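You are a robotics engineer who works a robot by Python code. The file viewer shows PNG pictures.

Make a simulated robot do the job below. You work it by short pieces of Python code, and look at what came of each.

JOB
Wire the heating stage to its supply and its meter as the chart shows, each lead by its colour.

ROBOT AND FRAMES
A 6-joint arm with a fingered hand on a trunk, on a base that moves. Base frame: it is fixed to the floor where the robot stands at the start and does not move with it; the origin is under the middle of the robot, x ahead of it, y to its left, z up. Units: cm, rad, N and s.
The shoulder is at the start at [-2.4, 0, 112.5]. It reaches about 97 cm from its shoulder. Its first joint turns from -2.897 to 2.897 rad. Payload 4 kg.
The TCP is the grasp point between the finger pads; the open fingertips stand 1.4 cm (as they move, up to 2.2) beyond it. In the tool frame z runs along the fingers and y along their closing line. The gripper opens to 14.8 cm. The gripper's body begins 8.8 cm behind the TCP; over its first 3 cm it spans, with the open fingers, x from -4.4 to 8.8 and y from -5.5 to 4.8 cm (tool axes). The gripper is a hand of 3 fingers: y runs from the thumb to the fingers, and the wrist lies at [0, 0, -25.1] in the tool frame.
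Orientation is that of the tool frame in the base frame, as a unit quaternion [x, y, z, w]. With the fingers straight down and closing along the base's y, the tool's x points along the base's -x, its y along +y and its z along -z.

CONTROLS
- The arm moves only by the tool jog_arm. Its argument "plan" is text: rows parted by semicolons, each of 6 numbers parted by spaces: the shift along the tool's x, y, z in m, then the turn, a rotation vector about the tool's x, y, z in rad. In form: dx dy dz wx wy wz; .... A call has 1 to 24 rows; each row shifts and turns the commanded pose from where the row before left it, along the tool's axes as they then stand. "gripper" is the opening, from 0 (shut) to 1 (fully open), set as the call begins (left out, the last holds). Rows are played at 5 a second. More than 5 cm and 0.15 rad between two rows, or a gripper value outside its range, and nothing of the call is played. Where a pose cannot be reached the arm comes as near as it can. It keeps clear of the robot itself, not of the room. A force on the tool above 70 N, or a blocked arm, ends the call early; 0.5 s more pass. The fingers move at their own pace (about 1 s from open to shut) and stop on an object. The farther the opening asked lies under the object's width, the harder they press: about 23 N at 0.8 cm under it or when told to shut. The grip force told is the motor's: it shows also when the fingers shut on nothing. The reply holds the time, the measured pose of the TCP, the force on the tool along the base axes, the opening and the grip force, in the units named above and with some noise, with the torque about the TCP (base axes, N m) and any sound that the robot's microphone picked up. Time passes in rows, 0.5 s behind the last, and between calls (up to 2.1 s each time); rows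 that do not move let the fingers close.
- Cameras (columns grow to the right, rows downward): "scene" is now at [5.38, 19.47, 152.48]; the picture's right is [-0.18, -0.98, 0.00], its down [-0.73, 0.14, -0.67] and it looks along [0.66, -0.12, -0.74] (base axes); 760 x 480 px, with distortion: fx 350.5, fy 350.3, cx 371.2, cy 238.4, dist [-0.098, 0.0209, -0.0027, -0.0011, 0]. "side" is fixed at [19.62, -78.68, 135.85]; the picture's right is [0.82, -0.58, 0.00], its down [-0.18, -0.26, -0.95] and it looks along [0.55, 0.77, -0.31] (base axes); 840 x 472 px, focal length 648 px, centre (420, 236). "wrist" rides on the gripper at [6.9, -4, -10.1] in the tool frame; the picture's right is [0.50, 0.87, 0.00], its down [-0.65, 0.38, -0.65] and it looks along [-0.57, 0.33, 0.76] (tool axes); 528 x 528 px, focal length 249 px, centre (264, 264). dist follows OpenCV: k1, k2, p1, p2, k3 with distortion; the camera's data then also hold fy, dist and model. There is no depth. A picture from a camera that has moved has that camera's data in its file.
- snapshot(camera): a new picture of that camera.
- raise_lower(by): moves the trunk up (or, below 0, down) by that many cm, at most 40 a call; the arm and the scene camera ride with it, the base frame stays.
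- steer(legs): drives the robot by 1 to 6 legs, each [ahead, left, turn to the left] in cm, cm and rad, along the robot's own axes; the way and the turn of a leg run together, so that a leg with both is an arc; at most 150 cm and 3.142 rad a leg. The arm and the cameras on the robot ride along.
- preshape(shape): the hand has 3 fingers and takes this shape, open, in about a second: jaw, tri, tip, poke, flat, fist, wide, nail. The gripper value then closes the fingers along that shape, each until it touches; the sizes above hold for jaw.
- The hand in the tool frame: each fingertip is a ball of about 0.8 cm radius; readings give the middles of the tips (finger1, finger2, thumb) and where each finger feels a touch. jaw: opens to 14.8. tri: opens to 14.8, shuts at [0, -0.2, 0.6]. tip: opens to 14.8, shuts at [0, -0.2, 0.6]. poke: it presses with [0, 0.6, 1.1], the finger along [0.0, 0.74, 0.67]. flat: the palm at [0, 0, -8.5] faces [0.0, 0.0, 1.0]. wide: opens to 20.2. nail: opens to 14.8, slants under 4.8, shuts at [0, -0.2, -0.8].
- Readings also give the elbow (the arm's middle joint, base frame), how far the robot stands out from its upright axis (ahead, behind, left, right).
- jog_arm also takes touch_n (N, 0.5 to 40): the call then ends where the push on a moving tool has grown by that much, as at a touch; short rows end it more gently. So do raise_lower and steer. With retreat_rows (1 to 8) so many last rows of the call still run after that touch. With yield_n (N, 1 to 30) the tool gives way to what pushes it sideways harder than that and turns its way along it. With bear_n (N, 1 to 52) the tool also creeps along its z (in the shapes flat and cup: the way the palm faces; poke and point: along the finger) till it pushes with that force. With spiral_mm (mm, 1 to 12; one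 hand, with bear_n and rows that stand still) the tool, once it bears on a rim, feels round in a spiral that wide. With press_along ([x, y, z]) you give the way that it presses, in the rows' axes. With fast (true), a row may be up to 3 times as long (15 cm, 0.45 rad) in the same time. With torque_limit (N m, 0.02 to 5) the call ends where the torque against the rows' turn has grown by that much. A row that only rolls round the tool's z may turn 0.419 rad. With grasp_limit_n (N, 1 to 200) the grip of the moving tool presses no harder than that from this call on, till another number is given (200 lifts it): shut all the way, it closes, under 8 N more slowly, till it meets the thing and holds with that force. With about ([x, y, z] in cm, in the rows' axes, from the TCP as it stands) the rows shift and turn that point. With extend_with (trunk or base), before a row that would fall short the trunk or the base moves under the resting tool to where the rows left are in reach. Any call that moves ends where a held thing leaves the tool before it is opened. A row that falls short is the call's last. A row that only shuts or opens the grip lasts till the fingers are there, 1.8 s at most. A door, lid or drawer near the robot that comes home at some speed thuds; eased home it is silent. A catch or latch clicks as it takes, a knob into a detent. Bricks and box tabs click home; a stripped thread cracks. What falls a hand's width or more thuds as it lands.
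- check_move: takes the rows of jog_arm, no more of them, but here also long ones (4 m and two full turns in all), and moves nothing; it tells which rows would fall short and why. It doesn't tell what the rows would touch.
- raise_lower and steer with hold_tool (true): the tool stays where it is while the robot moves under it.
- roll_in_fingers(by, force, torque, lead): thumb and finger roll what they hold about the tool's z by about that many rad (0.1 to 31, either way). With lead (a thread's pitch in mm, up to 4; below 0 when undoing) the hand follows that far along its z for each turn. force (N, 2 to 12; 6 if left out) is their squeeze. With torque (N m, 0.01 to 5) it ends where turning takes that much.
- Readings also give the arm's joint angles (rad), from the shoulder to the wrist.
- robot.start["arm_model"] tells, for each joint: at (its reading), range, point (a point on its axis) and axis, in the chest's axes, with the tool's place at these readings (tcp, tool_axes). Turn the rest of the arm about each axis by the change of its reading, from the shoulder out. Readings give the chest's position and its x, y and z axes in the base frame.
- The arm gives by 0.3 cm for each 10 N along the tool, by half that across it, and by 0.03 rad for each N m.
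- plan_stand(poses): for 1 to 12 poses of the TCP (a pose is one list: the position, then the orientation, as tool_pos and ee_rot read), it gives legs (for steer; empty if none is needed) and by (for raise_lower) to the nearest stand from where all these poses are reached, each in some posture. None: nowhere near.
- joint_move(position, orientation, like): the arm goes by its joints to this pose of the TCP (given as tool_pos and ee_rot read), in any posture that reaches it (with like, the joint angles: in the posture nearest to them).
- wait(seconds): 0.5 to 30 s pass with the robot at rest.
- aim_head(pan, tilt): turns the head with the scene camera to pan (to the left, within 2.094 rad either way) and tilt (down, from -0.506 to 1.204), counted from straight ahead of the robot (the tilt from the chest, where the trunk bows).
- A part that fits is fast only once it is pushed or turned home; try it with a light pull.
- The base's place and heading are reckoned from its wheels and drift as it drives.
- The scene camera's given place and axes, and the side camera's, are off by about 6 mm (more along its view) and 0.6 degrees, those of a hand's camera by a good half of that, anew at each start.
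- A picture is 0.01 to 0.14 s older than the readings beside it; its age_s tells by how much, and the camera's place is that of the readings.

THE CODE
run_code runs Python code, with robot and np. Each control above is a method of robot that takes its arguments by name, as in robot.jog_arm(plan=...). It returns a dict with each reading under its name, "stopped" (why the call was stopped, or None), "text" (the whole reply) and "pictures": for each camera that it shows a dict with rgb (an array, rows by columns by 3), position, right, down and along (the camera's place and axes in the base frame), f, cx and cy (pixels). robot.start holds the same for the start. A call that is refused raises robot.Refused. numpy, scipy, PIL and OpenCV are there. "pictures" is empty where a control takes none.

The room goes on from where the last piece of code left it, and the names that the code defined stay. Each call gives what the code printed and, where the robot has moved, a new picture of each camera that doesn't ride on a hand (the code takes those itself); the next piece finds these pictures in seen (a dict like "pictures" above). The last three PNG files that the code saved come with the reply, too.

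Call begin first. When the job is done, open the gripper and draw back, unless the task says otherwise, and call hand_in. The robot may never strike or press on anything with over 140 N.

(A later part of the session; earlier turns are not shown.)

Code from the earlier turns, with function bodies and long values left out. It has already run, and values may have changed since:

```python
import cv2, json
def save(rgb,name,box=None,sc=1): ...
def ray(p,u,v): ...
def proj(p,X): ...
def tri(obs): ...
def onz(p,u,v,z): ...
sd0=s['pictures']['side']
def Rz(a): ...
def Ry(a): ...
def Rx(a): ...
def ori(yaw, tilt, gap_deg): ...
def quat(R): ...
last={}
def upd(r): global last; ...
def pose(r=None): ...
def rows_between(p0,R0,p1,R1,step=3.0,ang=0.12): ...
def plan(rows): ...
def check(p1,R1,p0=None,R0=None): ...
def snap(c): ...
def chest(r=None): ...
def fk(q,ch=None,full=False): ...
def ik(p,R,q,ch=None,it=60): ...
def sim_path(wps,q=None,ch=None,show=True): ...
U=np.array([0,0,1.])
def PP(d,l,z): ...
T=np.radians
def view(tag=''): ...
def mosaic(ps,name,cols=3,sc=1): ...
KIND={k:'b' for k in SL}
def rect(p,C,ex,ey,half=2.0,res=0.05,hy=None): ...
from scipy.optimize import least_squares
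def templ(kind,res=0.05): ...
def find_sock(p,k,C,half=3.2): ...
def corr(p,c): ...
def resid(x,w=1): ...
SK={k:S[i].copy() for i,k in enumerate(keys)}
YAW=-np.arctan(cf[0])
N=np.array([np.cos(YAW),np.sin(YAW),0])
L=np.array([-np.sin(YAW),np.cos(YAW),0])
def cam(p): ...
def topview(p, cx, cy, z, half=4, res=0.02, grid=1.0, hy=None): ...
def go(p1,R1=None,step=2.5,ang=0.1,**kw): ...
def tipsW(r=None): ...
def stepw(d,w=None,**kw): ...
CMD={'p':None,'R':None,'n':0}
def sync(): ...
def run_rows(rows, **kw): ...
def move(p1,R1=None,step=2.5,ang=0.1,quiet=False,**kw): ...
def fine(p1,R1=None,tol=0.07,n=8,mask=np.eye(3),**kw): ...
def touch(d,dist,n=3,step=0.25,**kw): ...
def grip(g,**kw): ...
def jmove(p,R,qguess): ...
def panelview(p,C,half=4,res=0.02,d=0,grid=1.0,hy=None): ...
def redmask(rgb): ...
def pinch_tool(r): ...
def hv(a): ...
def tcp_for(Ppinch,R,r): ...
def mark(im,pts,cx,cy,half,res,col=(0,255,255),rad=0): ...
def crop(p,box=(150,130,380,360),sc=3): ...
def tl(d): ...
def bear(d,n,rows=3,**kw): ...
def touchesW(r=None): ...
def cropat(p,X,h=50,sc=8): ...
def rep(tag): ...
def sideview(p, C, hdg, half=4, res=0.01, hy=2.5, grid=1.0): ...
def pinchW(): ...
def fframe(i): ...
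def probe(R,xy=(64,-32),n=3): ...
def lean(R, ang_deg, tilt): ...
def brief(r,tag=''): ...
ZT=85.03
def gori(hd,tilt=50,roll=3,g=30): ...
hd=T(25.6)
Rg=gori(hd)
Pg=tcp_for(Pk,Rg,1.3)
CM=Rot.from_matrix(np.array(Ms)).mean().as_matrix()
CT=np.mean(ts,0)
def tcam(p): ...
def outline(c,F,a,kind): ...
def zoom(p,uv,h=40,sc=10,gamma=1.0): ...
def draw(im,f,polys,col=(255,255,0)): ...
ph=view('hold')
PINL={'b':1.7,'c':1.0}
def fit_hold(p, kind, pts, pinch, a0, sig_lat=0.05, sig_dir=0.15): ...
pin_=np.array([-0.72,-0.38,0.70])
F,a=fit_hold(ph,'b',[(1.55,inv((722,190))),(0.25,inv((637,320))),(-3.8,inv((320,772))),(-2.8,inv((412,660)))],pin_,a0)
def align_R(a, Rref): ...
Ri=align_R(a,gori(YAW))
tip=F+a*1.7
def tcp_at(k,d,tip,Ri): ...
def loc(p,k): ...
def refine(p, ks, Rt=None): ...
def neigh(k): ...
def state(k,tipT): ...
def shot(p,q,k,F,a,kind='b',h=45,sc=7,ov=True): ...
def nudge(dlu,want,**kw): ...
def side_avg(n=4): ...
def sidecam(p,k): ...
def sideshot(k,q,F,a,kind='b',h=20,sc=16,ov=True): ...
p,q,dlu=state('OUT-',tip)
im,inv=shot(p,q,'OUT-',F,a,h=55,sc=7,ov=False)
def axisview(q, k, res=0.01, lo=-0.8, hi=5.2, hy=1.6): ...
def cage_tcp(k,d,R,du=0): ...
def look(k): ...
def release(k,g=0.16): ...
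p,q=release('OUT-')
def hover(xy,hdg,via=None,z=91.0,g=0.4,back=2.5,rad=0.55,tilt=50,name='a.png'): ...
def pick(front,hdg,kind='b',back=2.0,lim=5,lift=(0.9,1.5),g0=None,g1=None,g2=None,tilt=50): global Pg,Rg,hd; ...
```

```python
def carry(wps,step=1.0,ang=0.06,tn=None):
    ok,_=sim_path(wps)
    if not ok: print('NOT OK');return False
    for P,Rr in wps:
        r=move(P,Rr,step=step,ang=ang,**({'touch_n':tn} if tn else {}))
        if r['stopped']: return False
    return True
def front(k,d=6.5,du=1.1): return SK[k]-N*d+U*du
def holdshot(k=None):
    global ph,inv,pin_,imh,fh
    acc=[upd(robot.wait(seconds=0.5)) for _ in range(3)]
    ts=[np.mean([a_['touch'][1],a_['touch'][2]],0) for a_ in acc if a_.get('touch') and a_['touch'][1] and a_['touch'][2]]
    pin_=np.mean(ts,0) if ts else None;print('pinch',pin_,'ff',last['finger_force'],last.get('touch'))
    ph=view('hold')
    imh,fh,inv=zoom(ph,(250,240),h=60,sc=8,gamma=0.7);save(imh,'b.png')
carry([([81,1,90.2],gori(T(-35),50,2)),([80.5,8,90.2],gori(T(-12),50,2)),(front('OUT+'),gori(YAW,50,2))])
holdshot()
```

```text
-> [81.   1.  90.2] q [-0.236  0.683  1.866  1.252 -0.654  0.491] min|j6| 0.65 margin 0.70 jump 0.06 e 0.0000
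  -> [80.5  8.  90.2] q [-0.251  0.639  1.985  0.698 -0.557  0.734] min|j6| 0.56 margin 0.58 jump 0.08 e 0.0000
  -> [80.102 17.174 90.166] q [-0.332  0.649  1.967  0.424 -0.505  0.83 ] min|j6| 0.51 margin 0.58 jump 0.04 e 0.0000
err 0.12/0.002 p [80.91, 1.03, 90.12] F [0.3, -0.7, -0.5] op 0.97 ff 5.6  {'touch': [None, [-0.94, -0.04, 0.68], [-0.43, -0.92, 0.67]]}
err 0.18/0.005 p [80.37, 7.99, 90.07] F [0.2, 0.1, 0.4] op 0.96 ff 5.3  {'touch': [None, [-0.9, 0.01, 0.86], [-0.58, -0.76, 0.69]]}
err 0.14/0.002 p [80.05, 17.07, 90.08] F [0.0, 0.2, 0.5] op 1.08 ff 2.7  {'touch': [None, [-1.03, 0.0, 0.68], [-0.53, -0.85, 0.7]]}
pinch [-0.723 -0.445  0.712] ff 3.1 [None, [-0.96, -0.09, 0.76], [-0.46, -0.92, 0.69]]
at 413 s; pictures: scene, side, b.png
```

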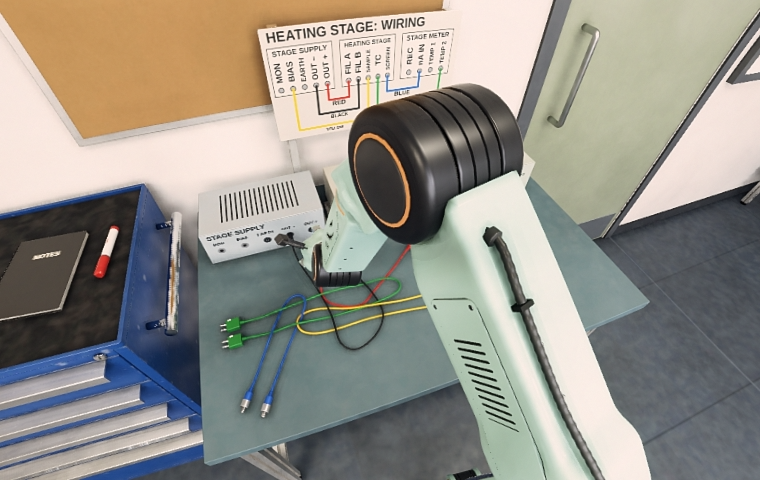

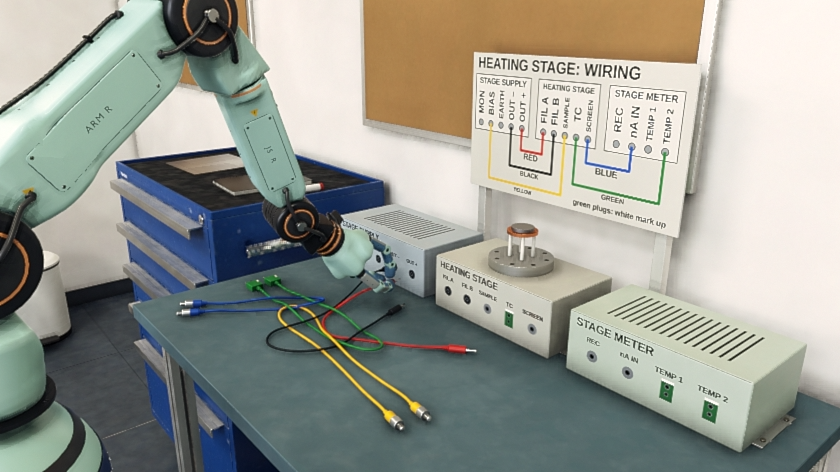

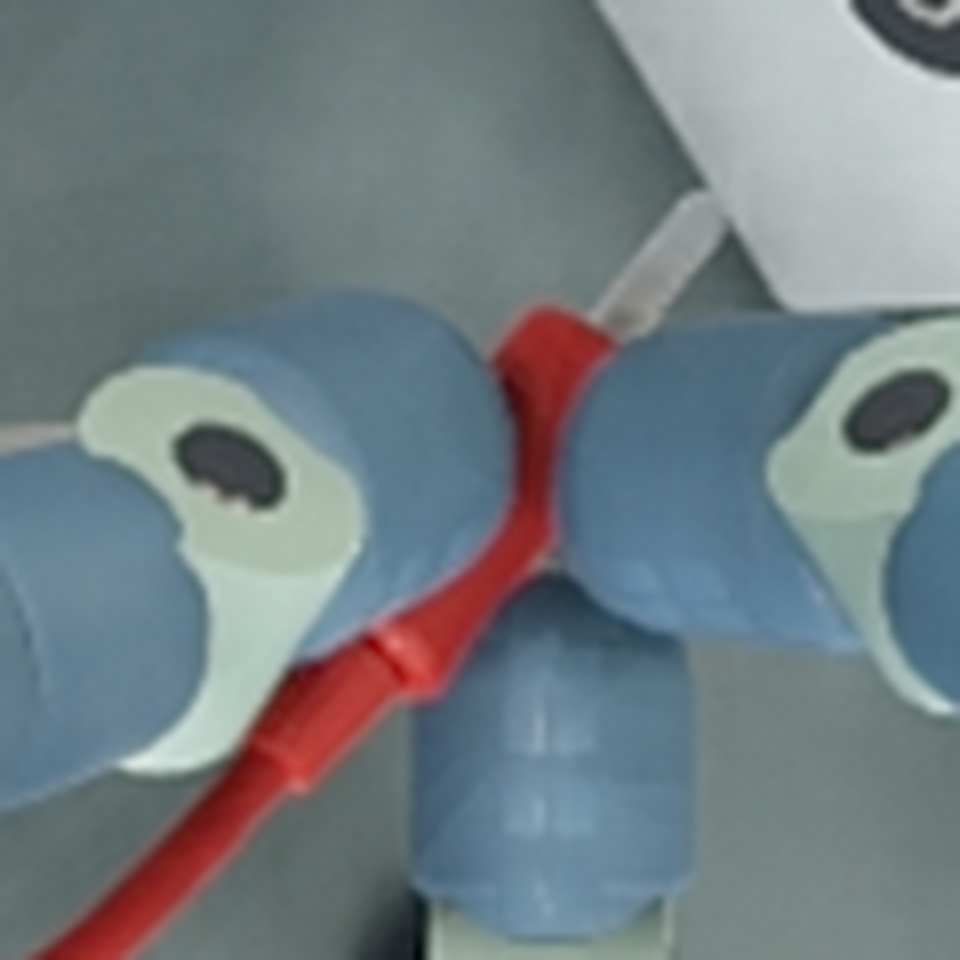

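```python
A0=ori(0,T(50),30).T@np.array([1,0,0.])
def approach(k,pts,kind='b',dstop=0.35,sig_dir=0.1):
    global F,a,tip,Ri,p,q,dlu
    F,a=fit_hold(ph,kind,[(s_,inv(uv)) for s_,uv in pts],pin_,A0,sig_dir=sig_dir)
    tip=F+a*PINL[kind];Ri=align_R(a,ori(YAW,T(50),30))
    if not carry([(tcp_at(k,2,tip,Ri),Ri)],step=0.5,ang=0.04): return
    p,q,dlu=state(k,tip);nudge(dlu,[0.8,0,0])
    p,q,dlu=state(k,tip);nudge(dlu,[dstop,0,0])
    showboth(k,kind)
def showboth(k,kind='b'):
    global p,q,dlu,invw
    p,q,dlu=state(k,tip)
    im,invw=shot(p,q,k,F,a,kind,h=50,sc=7);raw,im2=sideshot(k,q,F,a,kind,h=22)
    mosaic([im,shot(p,q,k,F,a,kind,h=50,sc=7,ov=False)[0],cv2.resize(im2,(700,700)),cv2.resize(raw,(700,700))],'a.png',2)
approach('OUT+',[(1.55,(708,212)),(0.25,(615,325)),(-3.8,(272,765)),(-2.8,(378,658))])
```

```text
fit F [0.42  0.063 2.22 ] a [0.598 0.286 0.748] yaw/pitch dev deg [-2.957 -1.467] pinch s -1.96 res [ 0.5 -0.8 -0.1  1.9  2.1  0.6 -2.3 -1.4  0.6 -0.4 -0.5 -0.1]
  -> [80.972 17.184 90.24 ] q [-0.356  0.66   1.909  0.653 -0.467  0.635] min|j6| 0.47 margin 0.63 jump 0.13 e 0.0000
err 0.19/0.005 p [81.15, 17.2, 90.18] F [1.0, 0.4, -0.7] op 1.04 ff 2.4  {'touch': [None, [-1.01, 0.01, 0.76], [-0.5, -0.95, 0.79]]}
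tip d,l,u [ 1.919 -0.073 -0.106] socks ['OUT+'] F [-0.18, 0.04, -0.3] ff 3.0 touch [None, [-1.01, -0.01, 0.61], [-0.5, -0.91, 0.78]]
tip d,l,u [ 0.864 -0.023 -0.042] socks ['OUT+'] F [0.01, 0.46, -0.04] ff 3.0 touch [None, [-1.01, 0.0, 0.72], [-0.5, -0.88, 0.78]]
tip d,l,u [0.411 0.065 0.06 ] socks ['OUT+'] F [0.11, 0.04, -0.44] ff 2.9 touch [None, [-0.94, -0.02, 0.69], [-0.53, -0.83, 0.78]]
at 417 s; pictures: scene, side, a.png
```

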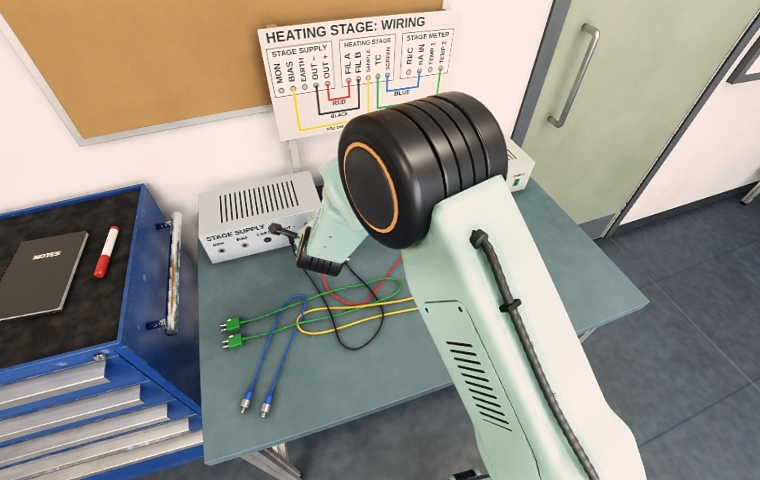

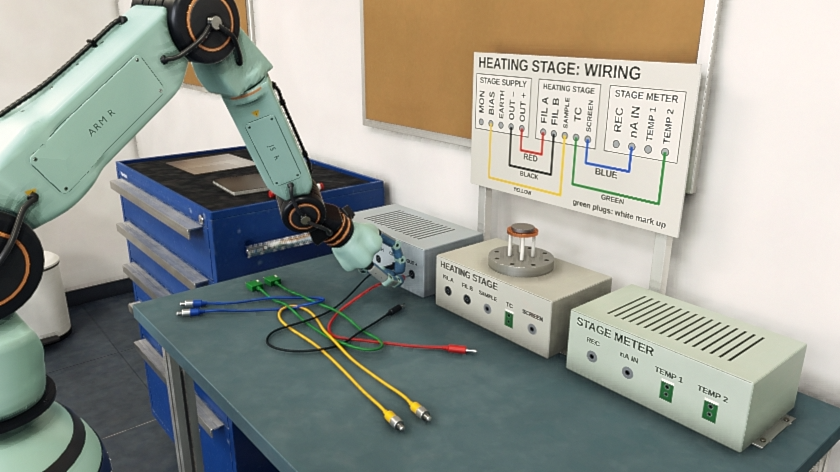

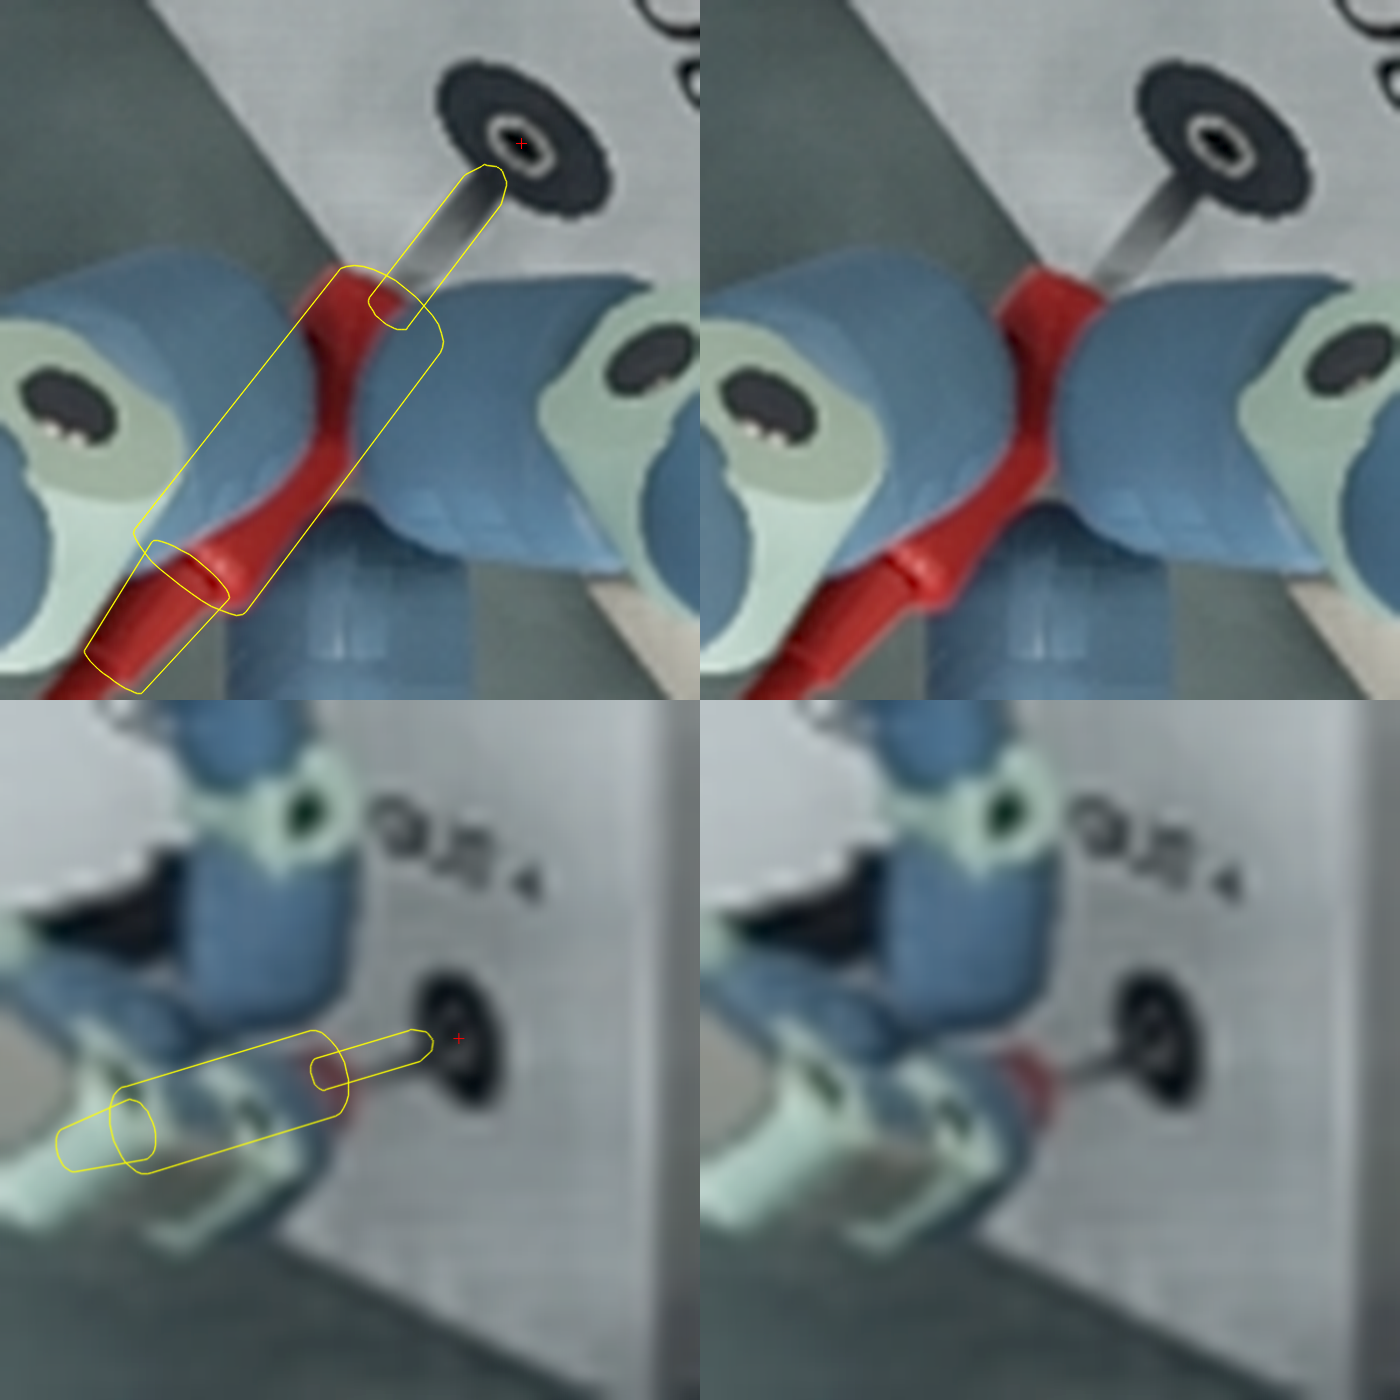

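```python
def adjust(k,duv,dperp,scw=7,scs=16):
    # duv: actual minus model in the zoomed wrist picture; dperp: actual below model in the zoomed side picture
    global F,tip
    sd=sidecam(sd0,k);Rt=np.array([q['right'],q['down'],q['along']]).T@CM.T;tp=q['position']-Rt@CT
    X=F+a*0.8;c=tcam(p)
    t2=proj(sd,tp+Rt@(X+a))-proj(sd,tp+Rt@X);t2/=np.linalg.norm(t2);n2=np.array([-t2[1],t2[0]])
    if n2[1]<0:n2=-n2
    def res(d): return np.r_[proj(c,X+d)-proj(c,X)-np.array(duv)/scw,(proj(sd,tp+Rt@(X+d))-proj(sd,tp+Rt@X))@n2-dperp/scs]
    d=least_squares(res,np.zeros(3)).x;w=Rt@d;print('shift fwd,left,up',w@N,w@L,w[2])
    F=F+d;tip=tip+d
adjust('OUT+',(-5,0),12)
p,q,dlu=state('OUT+',tip);nudge(dlu,[0.3,0,0]);showboth('OUT+')
```

```text
shift fwd,left,up 0.04776502763418684 -0.04710003536470483 -0.13860194377939705
tip d,l,u [ 0.364  0.014 -0.08 ] socks ['OUT+'] F [0.48, -0.09, -0.11] ff 2.6 touch [None, [-1.05, 0.04, 0.76], [-0.53, -0.86, 0.76]]
tip d,l,u [ 0.204 -0.046 -0.106] socks ['OUT+'] F [0.07, 0.31, -0.22] ff 2.8 touch [None, [-1.0, 0.02, 0.78], [-0.53, -0.95, 0.82]]
at 419 s; pictures: scene, side, a.png
```

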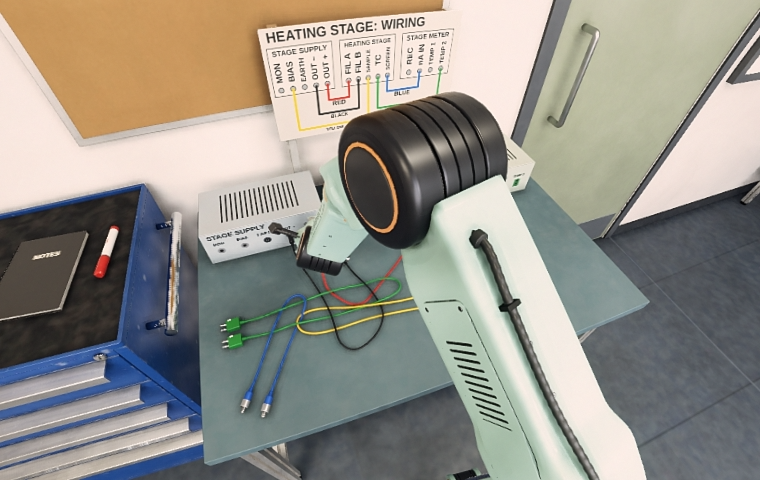

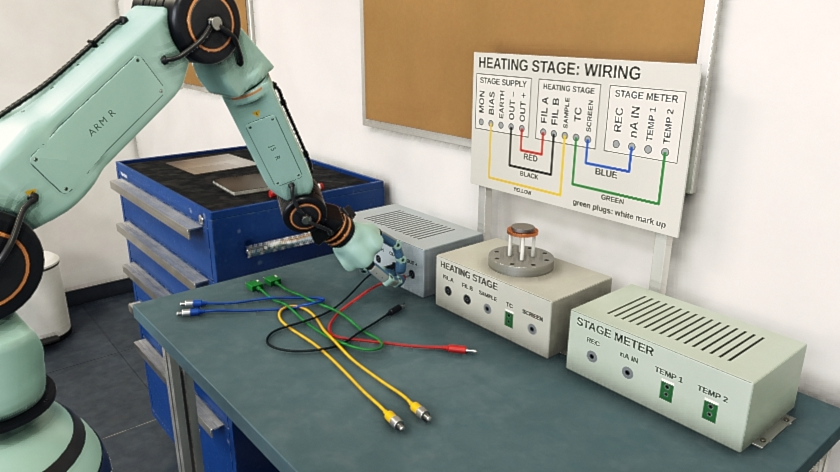

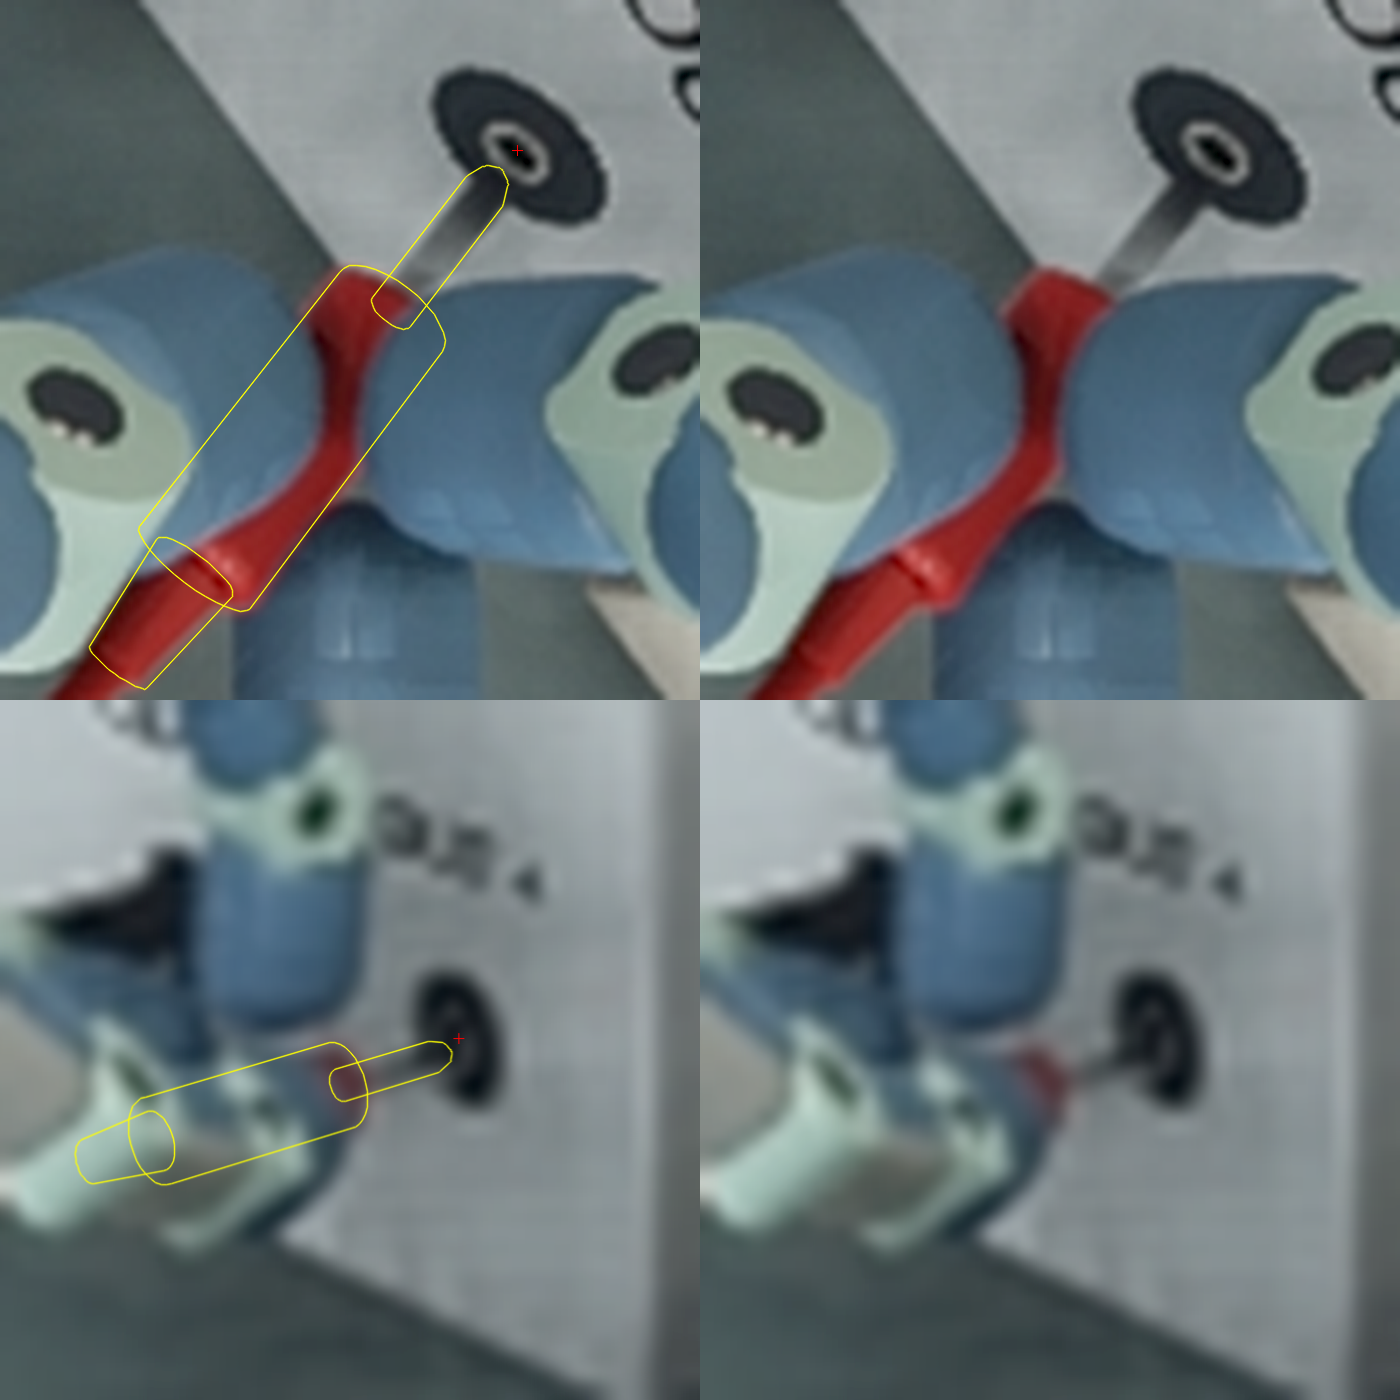

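```python
def feed(k,kind='b',steps=(0.1,-0.15,-0.45,-0.65),fmax=2.8):
    global p,q,dlu
    ims=[]
    for want in steps:
        d_=dlu.copy()
        if want<-0.2: d_[1:]*=0.5
        nudge(d_,[want,0,0.0]);p,q,dlu=state(k,tip);ims.append(shot(p,q,k,F,a,kind)[0])
        if np.linalg.norm(last['mean force'])>fmax: break
    mosaic(ims,'a.png',2)
feed('OUT+')
```

```text
tip d,l,u [0.162 0.043 0.084] socks ['OUT+'] F [0.57, -0.15, -0.38] ff 3.0 touch [None, [-0.94, -0.14, 0.71], [-0.51, -0.85, 0.75]]
tip d,l,u [-0.186  0.036 -0.049] socks ['OUT+'] F [0.09, -0.12, -0.18] ff 3.0 touch [None, [-0.99, -0.02, 0.77], [-0.46, -0.86, 0.84]]
tip d,l,u [-0.387  0.025 -0.048] socks [] F [-1.79, 0.33, -0.01] ff 3.3 touch [None, [-0.98, -0.06, 0.7], [-0.34, -0.92, 0.78]]
tip d,l,u [-0.698  0.026 -0.055] socks [] F [-0.93, -0.21, 0.6] ff 3.5 touch [None, [-0.89, 0.13, 1.31], [-0.48, -0.77, 0.96]]
at 423 s; pictures: scene, side, a.png
```

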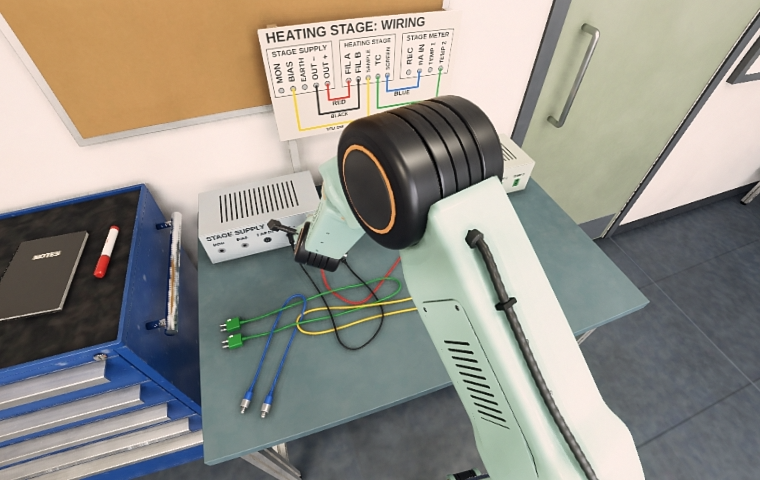

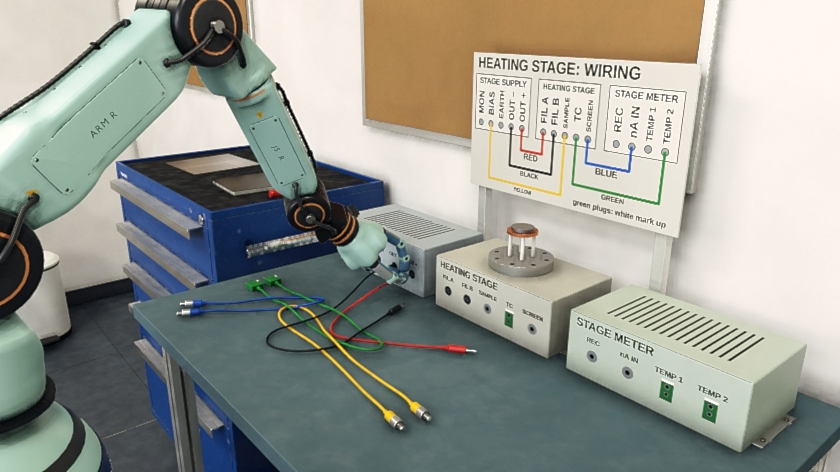

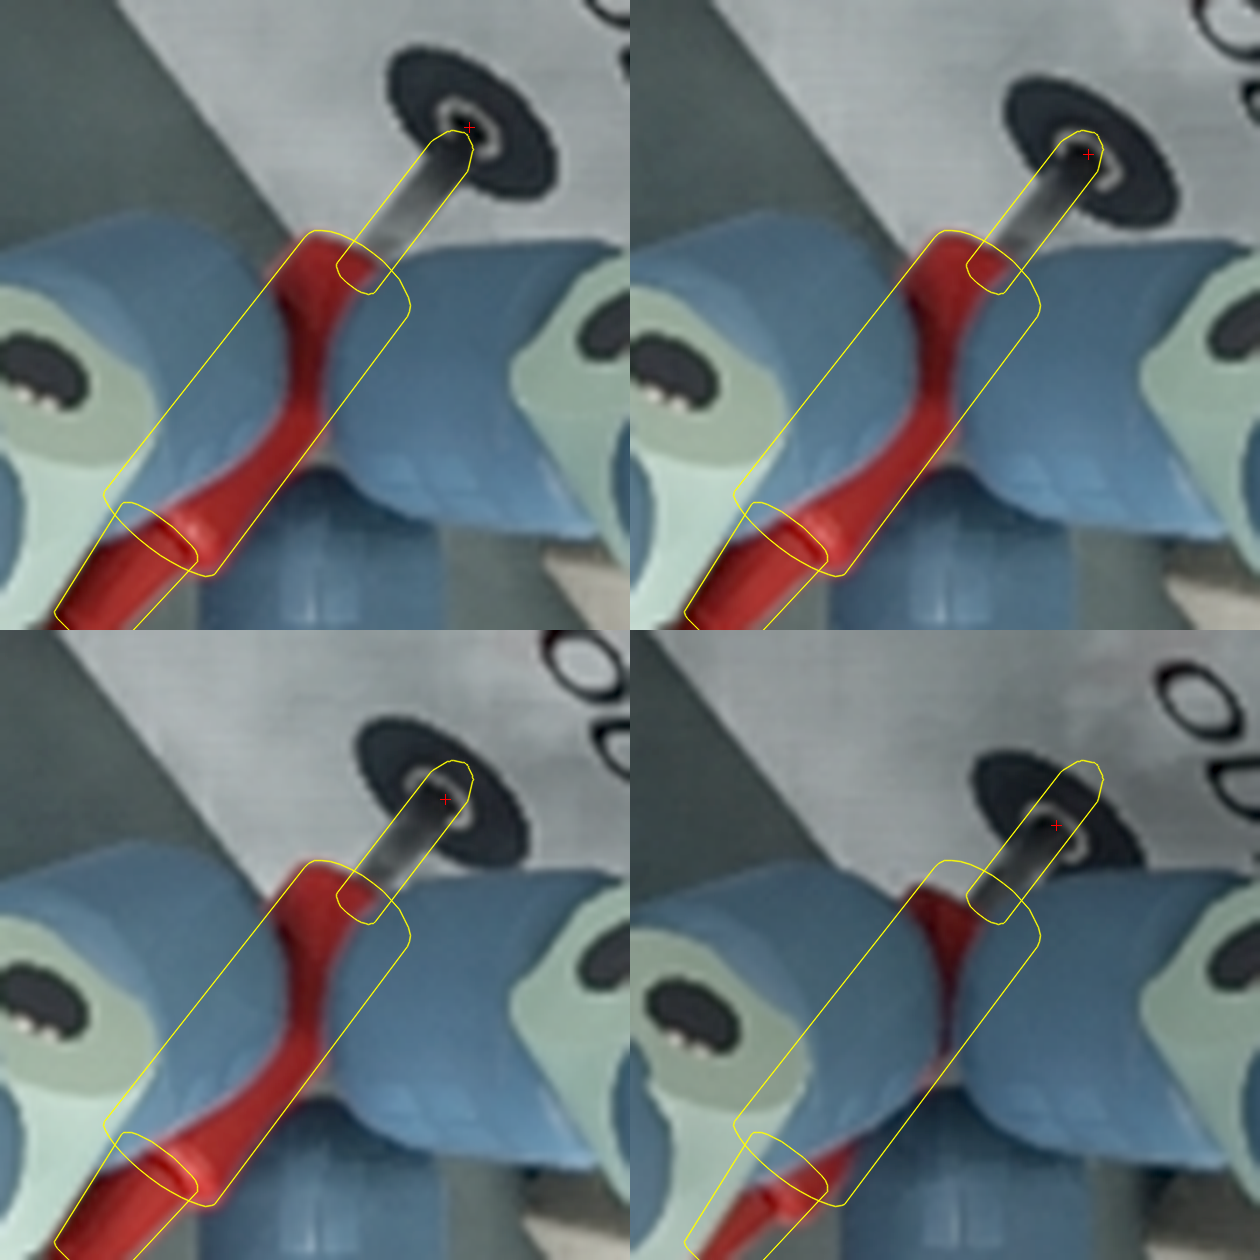

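```python
def letgo(k,g=0.18):
    global p,q
    grip(g,grasp_limit_n=200)
    p,q=look(k);raw,im=sideshot(k,q,F,a,h=24)
    ax=axisview(q,k)
    save(ax,'a.png',None,1.5);save(raw,'b.png')
letgo('OUT+')
```

```text
grip p [83.67, 17.55, 90.32] F [-0.5, 0.8, 0.0] op 2.65 ff 0.0  {'mean force': [-0.08, -0.24, 0.65]}
   tips [[1.79, 1.14, 0.59], [-1.78, 1.13, 0.61], [0.02, -2.06, 0.56]]
TCP d,l,u [2.935 0.037 1.23 ] F [ 0.36   0.384 -0.05 ] ff 0.1 tips [[1.86, 1.05, 0.64], [-1.78, 1.13, 0.61], [0.02, -2.06, 0.56]] None
at 425 s; pictures: scene, side, a.png, b.png
```

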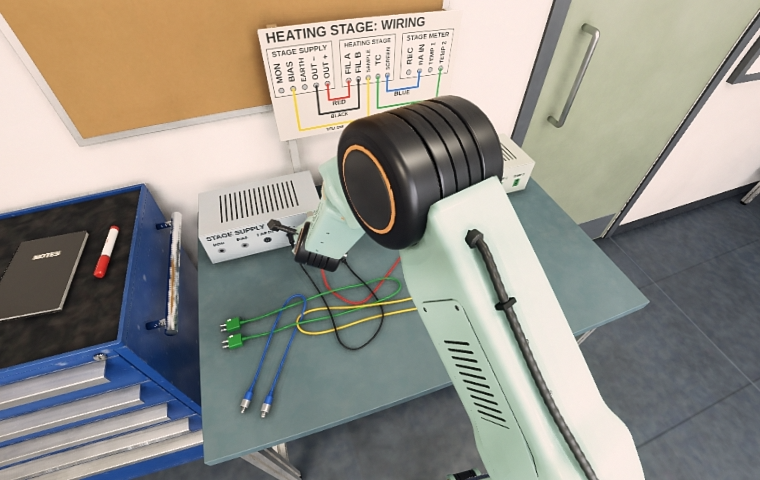

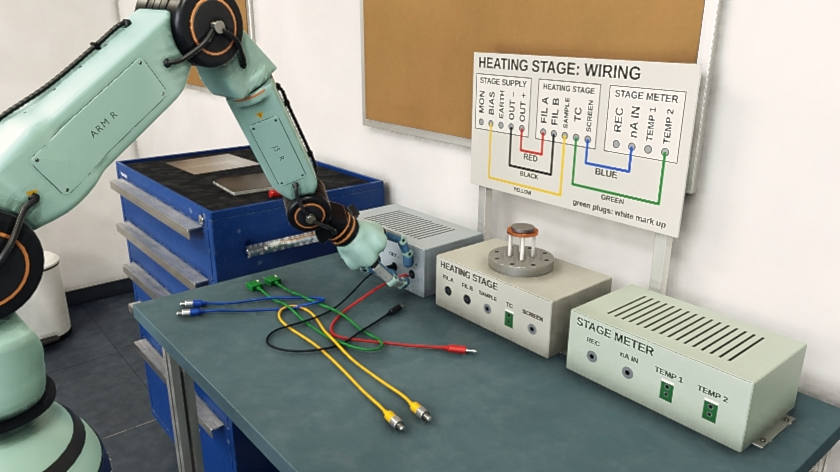

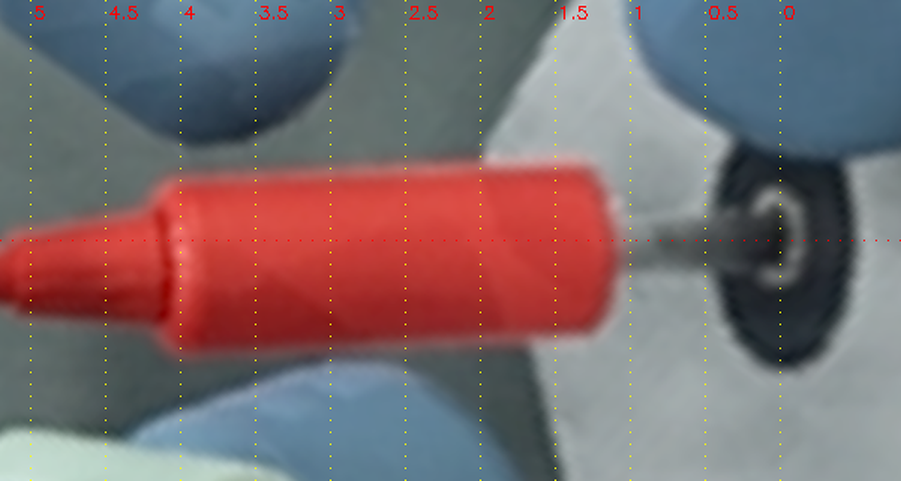

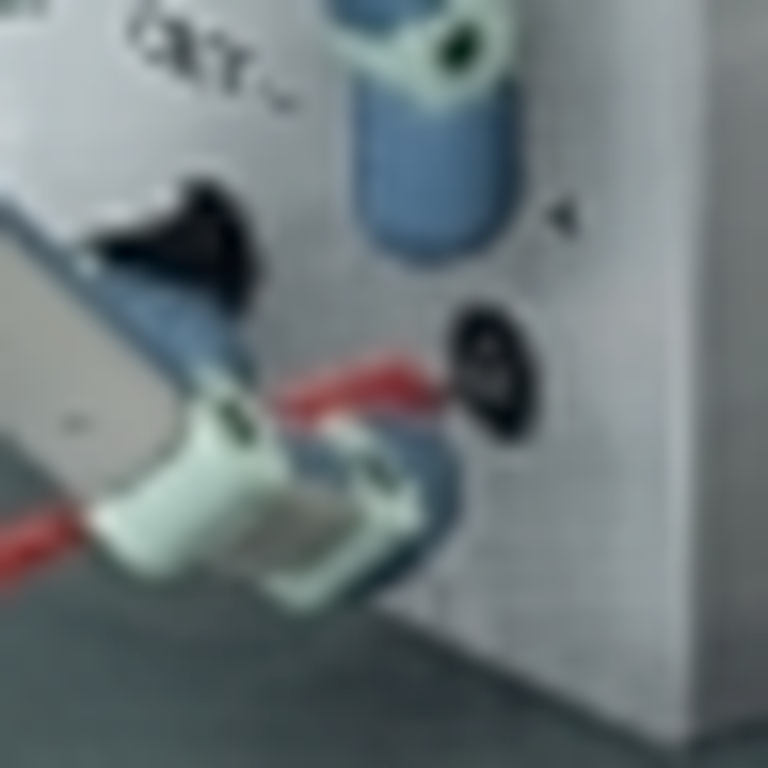

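```python
def seat(k,dc=3.2,travel=2.0,lim=14,du=0.0,dl=0.0,fmax=19,tilt=66,back=0.6):
    global p,q
    Rc=ori(YAW,T(tilt),30);Pc=cage_tcp(k,dc,Rc,du)+L*dl
    ok,_=sim_path([(Pc,Rc)])
    if not ok: print('NOT OK');return
    if back: move(CMD['p']-N*back,step=0.3,quiet=True)
    move(Pc,Rc,step=0.3,ang=0.05,quiet=True)
    p=view();q,tp,Rt,used=refine(p,neigh(k));print(used,tp-Pc,last['mean force'])
    ims=[axisview(q,k)]
    if np.linalg.norm(tp-Pc)>0.1: move(CMD['p']+(Pc-tp)*0.7,quiet=True)
    grip(0.0,grasp_limit_n=lim)
    p,q=look(k);ims.append(axisview(q,k))
    done=0;snapd=False
    while done<travel:
        r=run_rows(rows_between(CMD['p'],CMD['R'],CMD['p']+N*0.3,CMD['R'],0.15));done+=0.3
        fN=np.array(r['force'])@N
        print('  push %.1f'%done,'F',r['force'],'d %.2f'%((SK[k]-pose()[0])@N),r.get('heard'),r['stopped'])
        if r.get('heard'): snapd=True;break
        if r['stopped'] or fN<-fmax:break
    p,q=look(k);ims.append(axisview(q,k))
    if snapd:
        p,q=release(k,{'b':0.16,'c':0.19,'t':0.19}[KIND[k]]);ims.append(axisview(q,k))
    mosaic(ims,'a.png',2)
    return snapd
seat('OUT+')
```

```text
-> [82.891 17.383 89.289] q [-0.342  0.807  1.941  0.332 -0.908  0.906] min|j6| 0.49 margin 0.62 jump 0.12 e 0.0000
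['FILA'] [ 0.047 -0.081  0.033] [-0.03, -0.08, -0.27]
grip p [82.97, 17.33, 89.31] F [0.9, -0.1, 1.0] op 0.71 ff 9.6  {'mean force': [-0.21, -0.21, -0.06], 'touch': [[0.42, 0.19, 0.87], [-0.82, 0.22, 0.61], [-0.17, -0.67, 0.55]]}
   tips [[0.79, 0.47, 0.64], [-1.09, 0.72, 0.65], [-0.03, -1.32, 0.58]]
TCP d,l,u [ 3.671 -0.075  0.248] F [0.729 0.096 0.61 ] ff 9.6 tips [[0.86, 0.45, 0.47], [-1.02, 0.75, 0.63], [0.15, -1.17, 0.63]] [[0.41, 0.21, 0.79], [-0.8, 0.33, 0.58], [-0.14, -0.69, 0.5]]
  push 0.3 F [-5.1, 0.2, 1.2] d 3.49 None None
  push 0.6 F [-8.2, -1.1, 2.8] d 3.28 None None
  push 0.9 F [-6.3, -0.3, 2.2] d 3.07 None None
  push 1.2 F [-8.8, -0.6, 3.8] d 2.90 None None
  push 1.5 F [-14.8, -1.0, 5.3] d 2.75 None None
  push 1.8 F [-16.1, -1.5, 6.4] d 2.56 None None
  push 2.1 F [-13.5, -0.8, 7.0] d 2.26 snap None
TCP d,l,u [2.209 0.007 0.315] F [-13.691  -0.169   6.95 ] ff 14.1 tips [[0.88, 0.51, 0.51], [-0.95, 0.7, 0.66], [0.15, -1.17, 0.63]] [[0.53, 0.31, 0.97], [-0.65, 0.28, 0.5], [-0.12, -0.67, 0.48]]
grip p [84.38, 17.47, 89.49] F [-1.0, -0.6, -0.2] op 2.29 ff 0.1  {'mean force': [-0.27, -0.17, 0.64]}
   tips [[1.67, 0.96, 0.65], [-1.67, 0.95, 0.62], [0.01, -1.93, 0.62]]
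err 0.29/0.007 p [81.76, 17.41, 92.84] F [-0.2, 0.5, 0.3] op 5.13 ff 0.0  
TCP d,l,u [4.803 0.086 3.911] F [-0.175  0.214  0.18 ] ff 0.1 tips [[3.03, 1.67, 0.57], [-3.01, 1.69, 0.55], [-0.03, -3.4, 0.6]] None
at 442 s; pictures: scene, side, a.png
```

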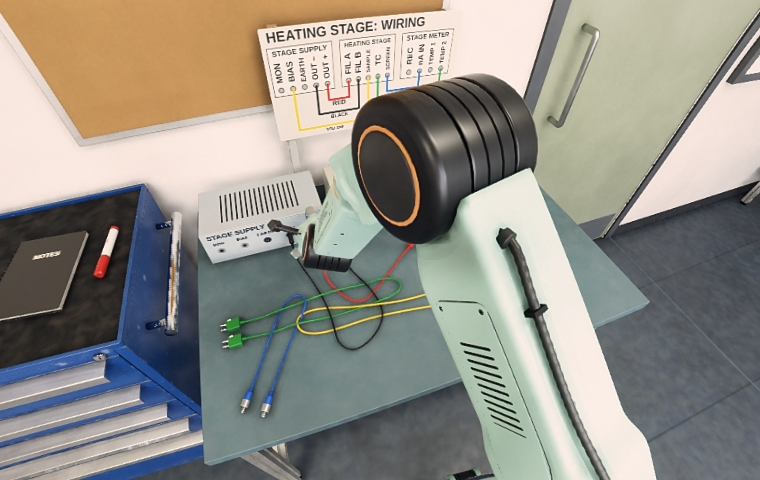

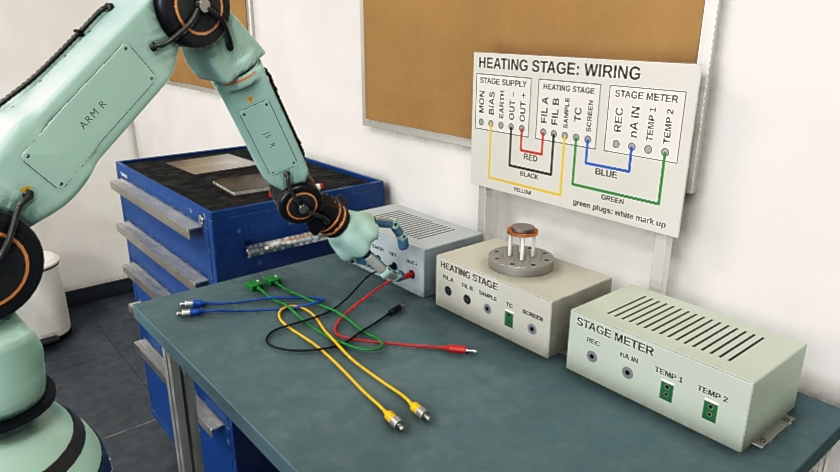

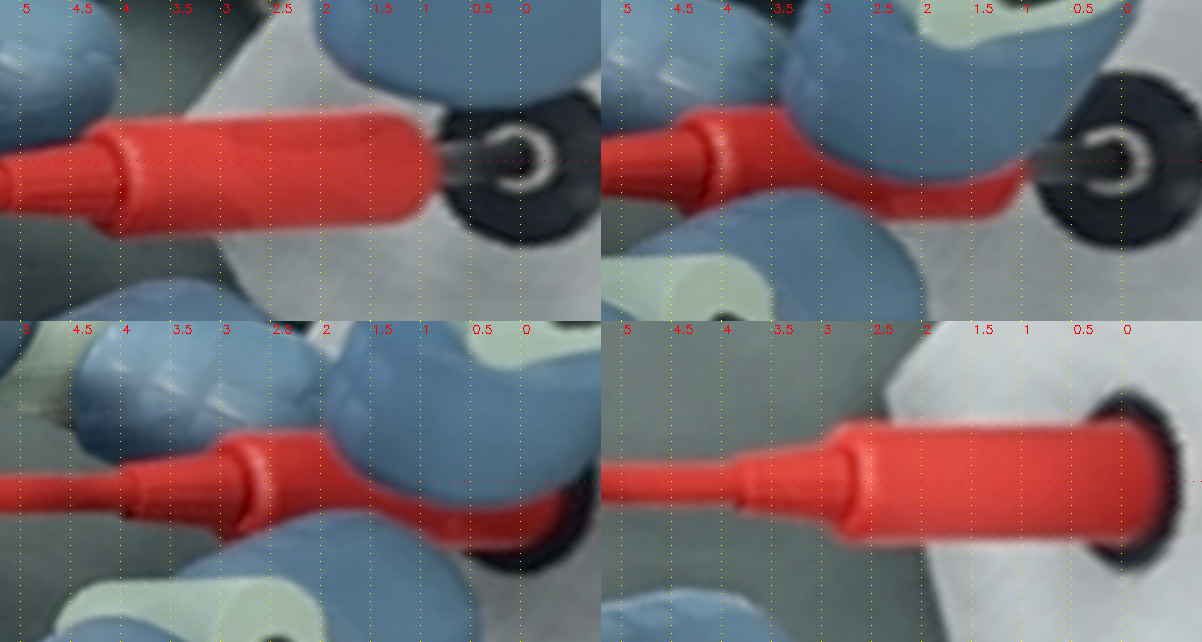

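```python
c=hover((78.8,12),15,via=[([79,16,97],ori(YAW,T(50),30))],z=92.5,back=3)
save(c['rgb'],'b.png',None,2)
```

```text
-> [79. 16. 97.] q [-0.337  0.474  2.026  0.596 -0.412  0.627] min|j6| 0.41 margin 0.54 jump 0.04 e 0.0000
  -> [75.902 11.224 96.5  ] q [-0.138  0.413  2.176 -0.268 -0.458  1.234] min|j6| 0.41 margin 0.39 jump 0.22 e 0.0000
  -> [75.902 11.224 92.5  ] q [-0.136  0.515  2.169 -0.229 -0.551  1.187] min|j6| 0.49 margin 0.39 jump 0.03 e 0.0000
 p [76.02, 11.13, 92.27] F [0.3, 0.3, -0.7] op 5.86 ff 0.2
at 445 s; pictures: scene, side, a.png, b.png
```

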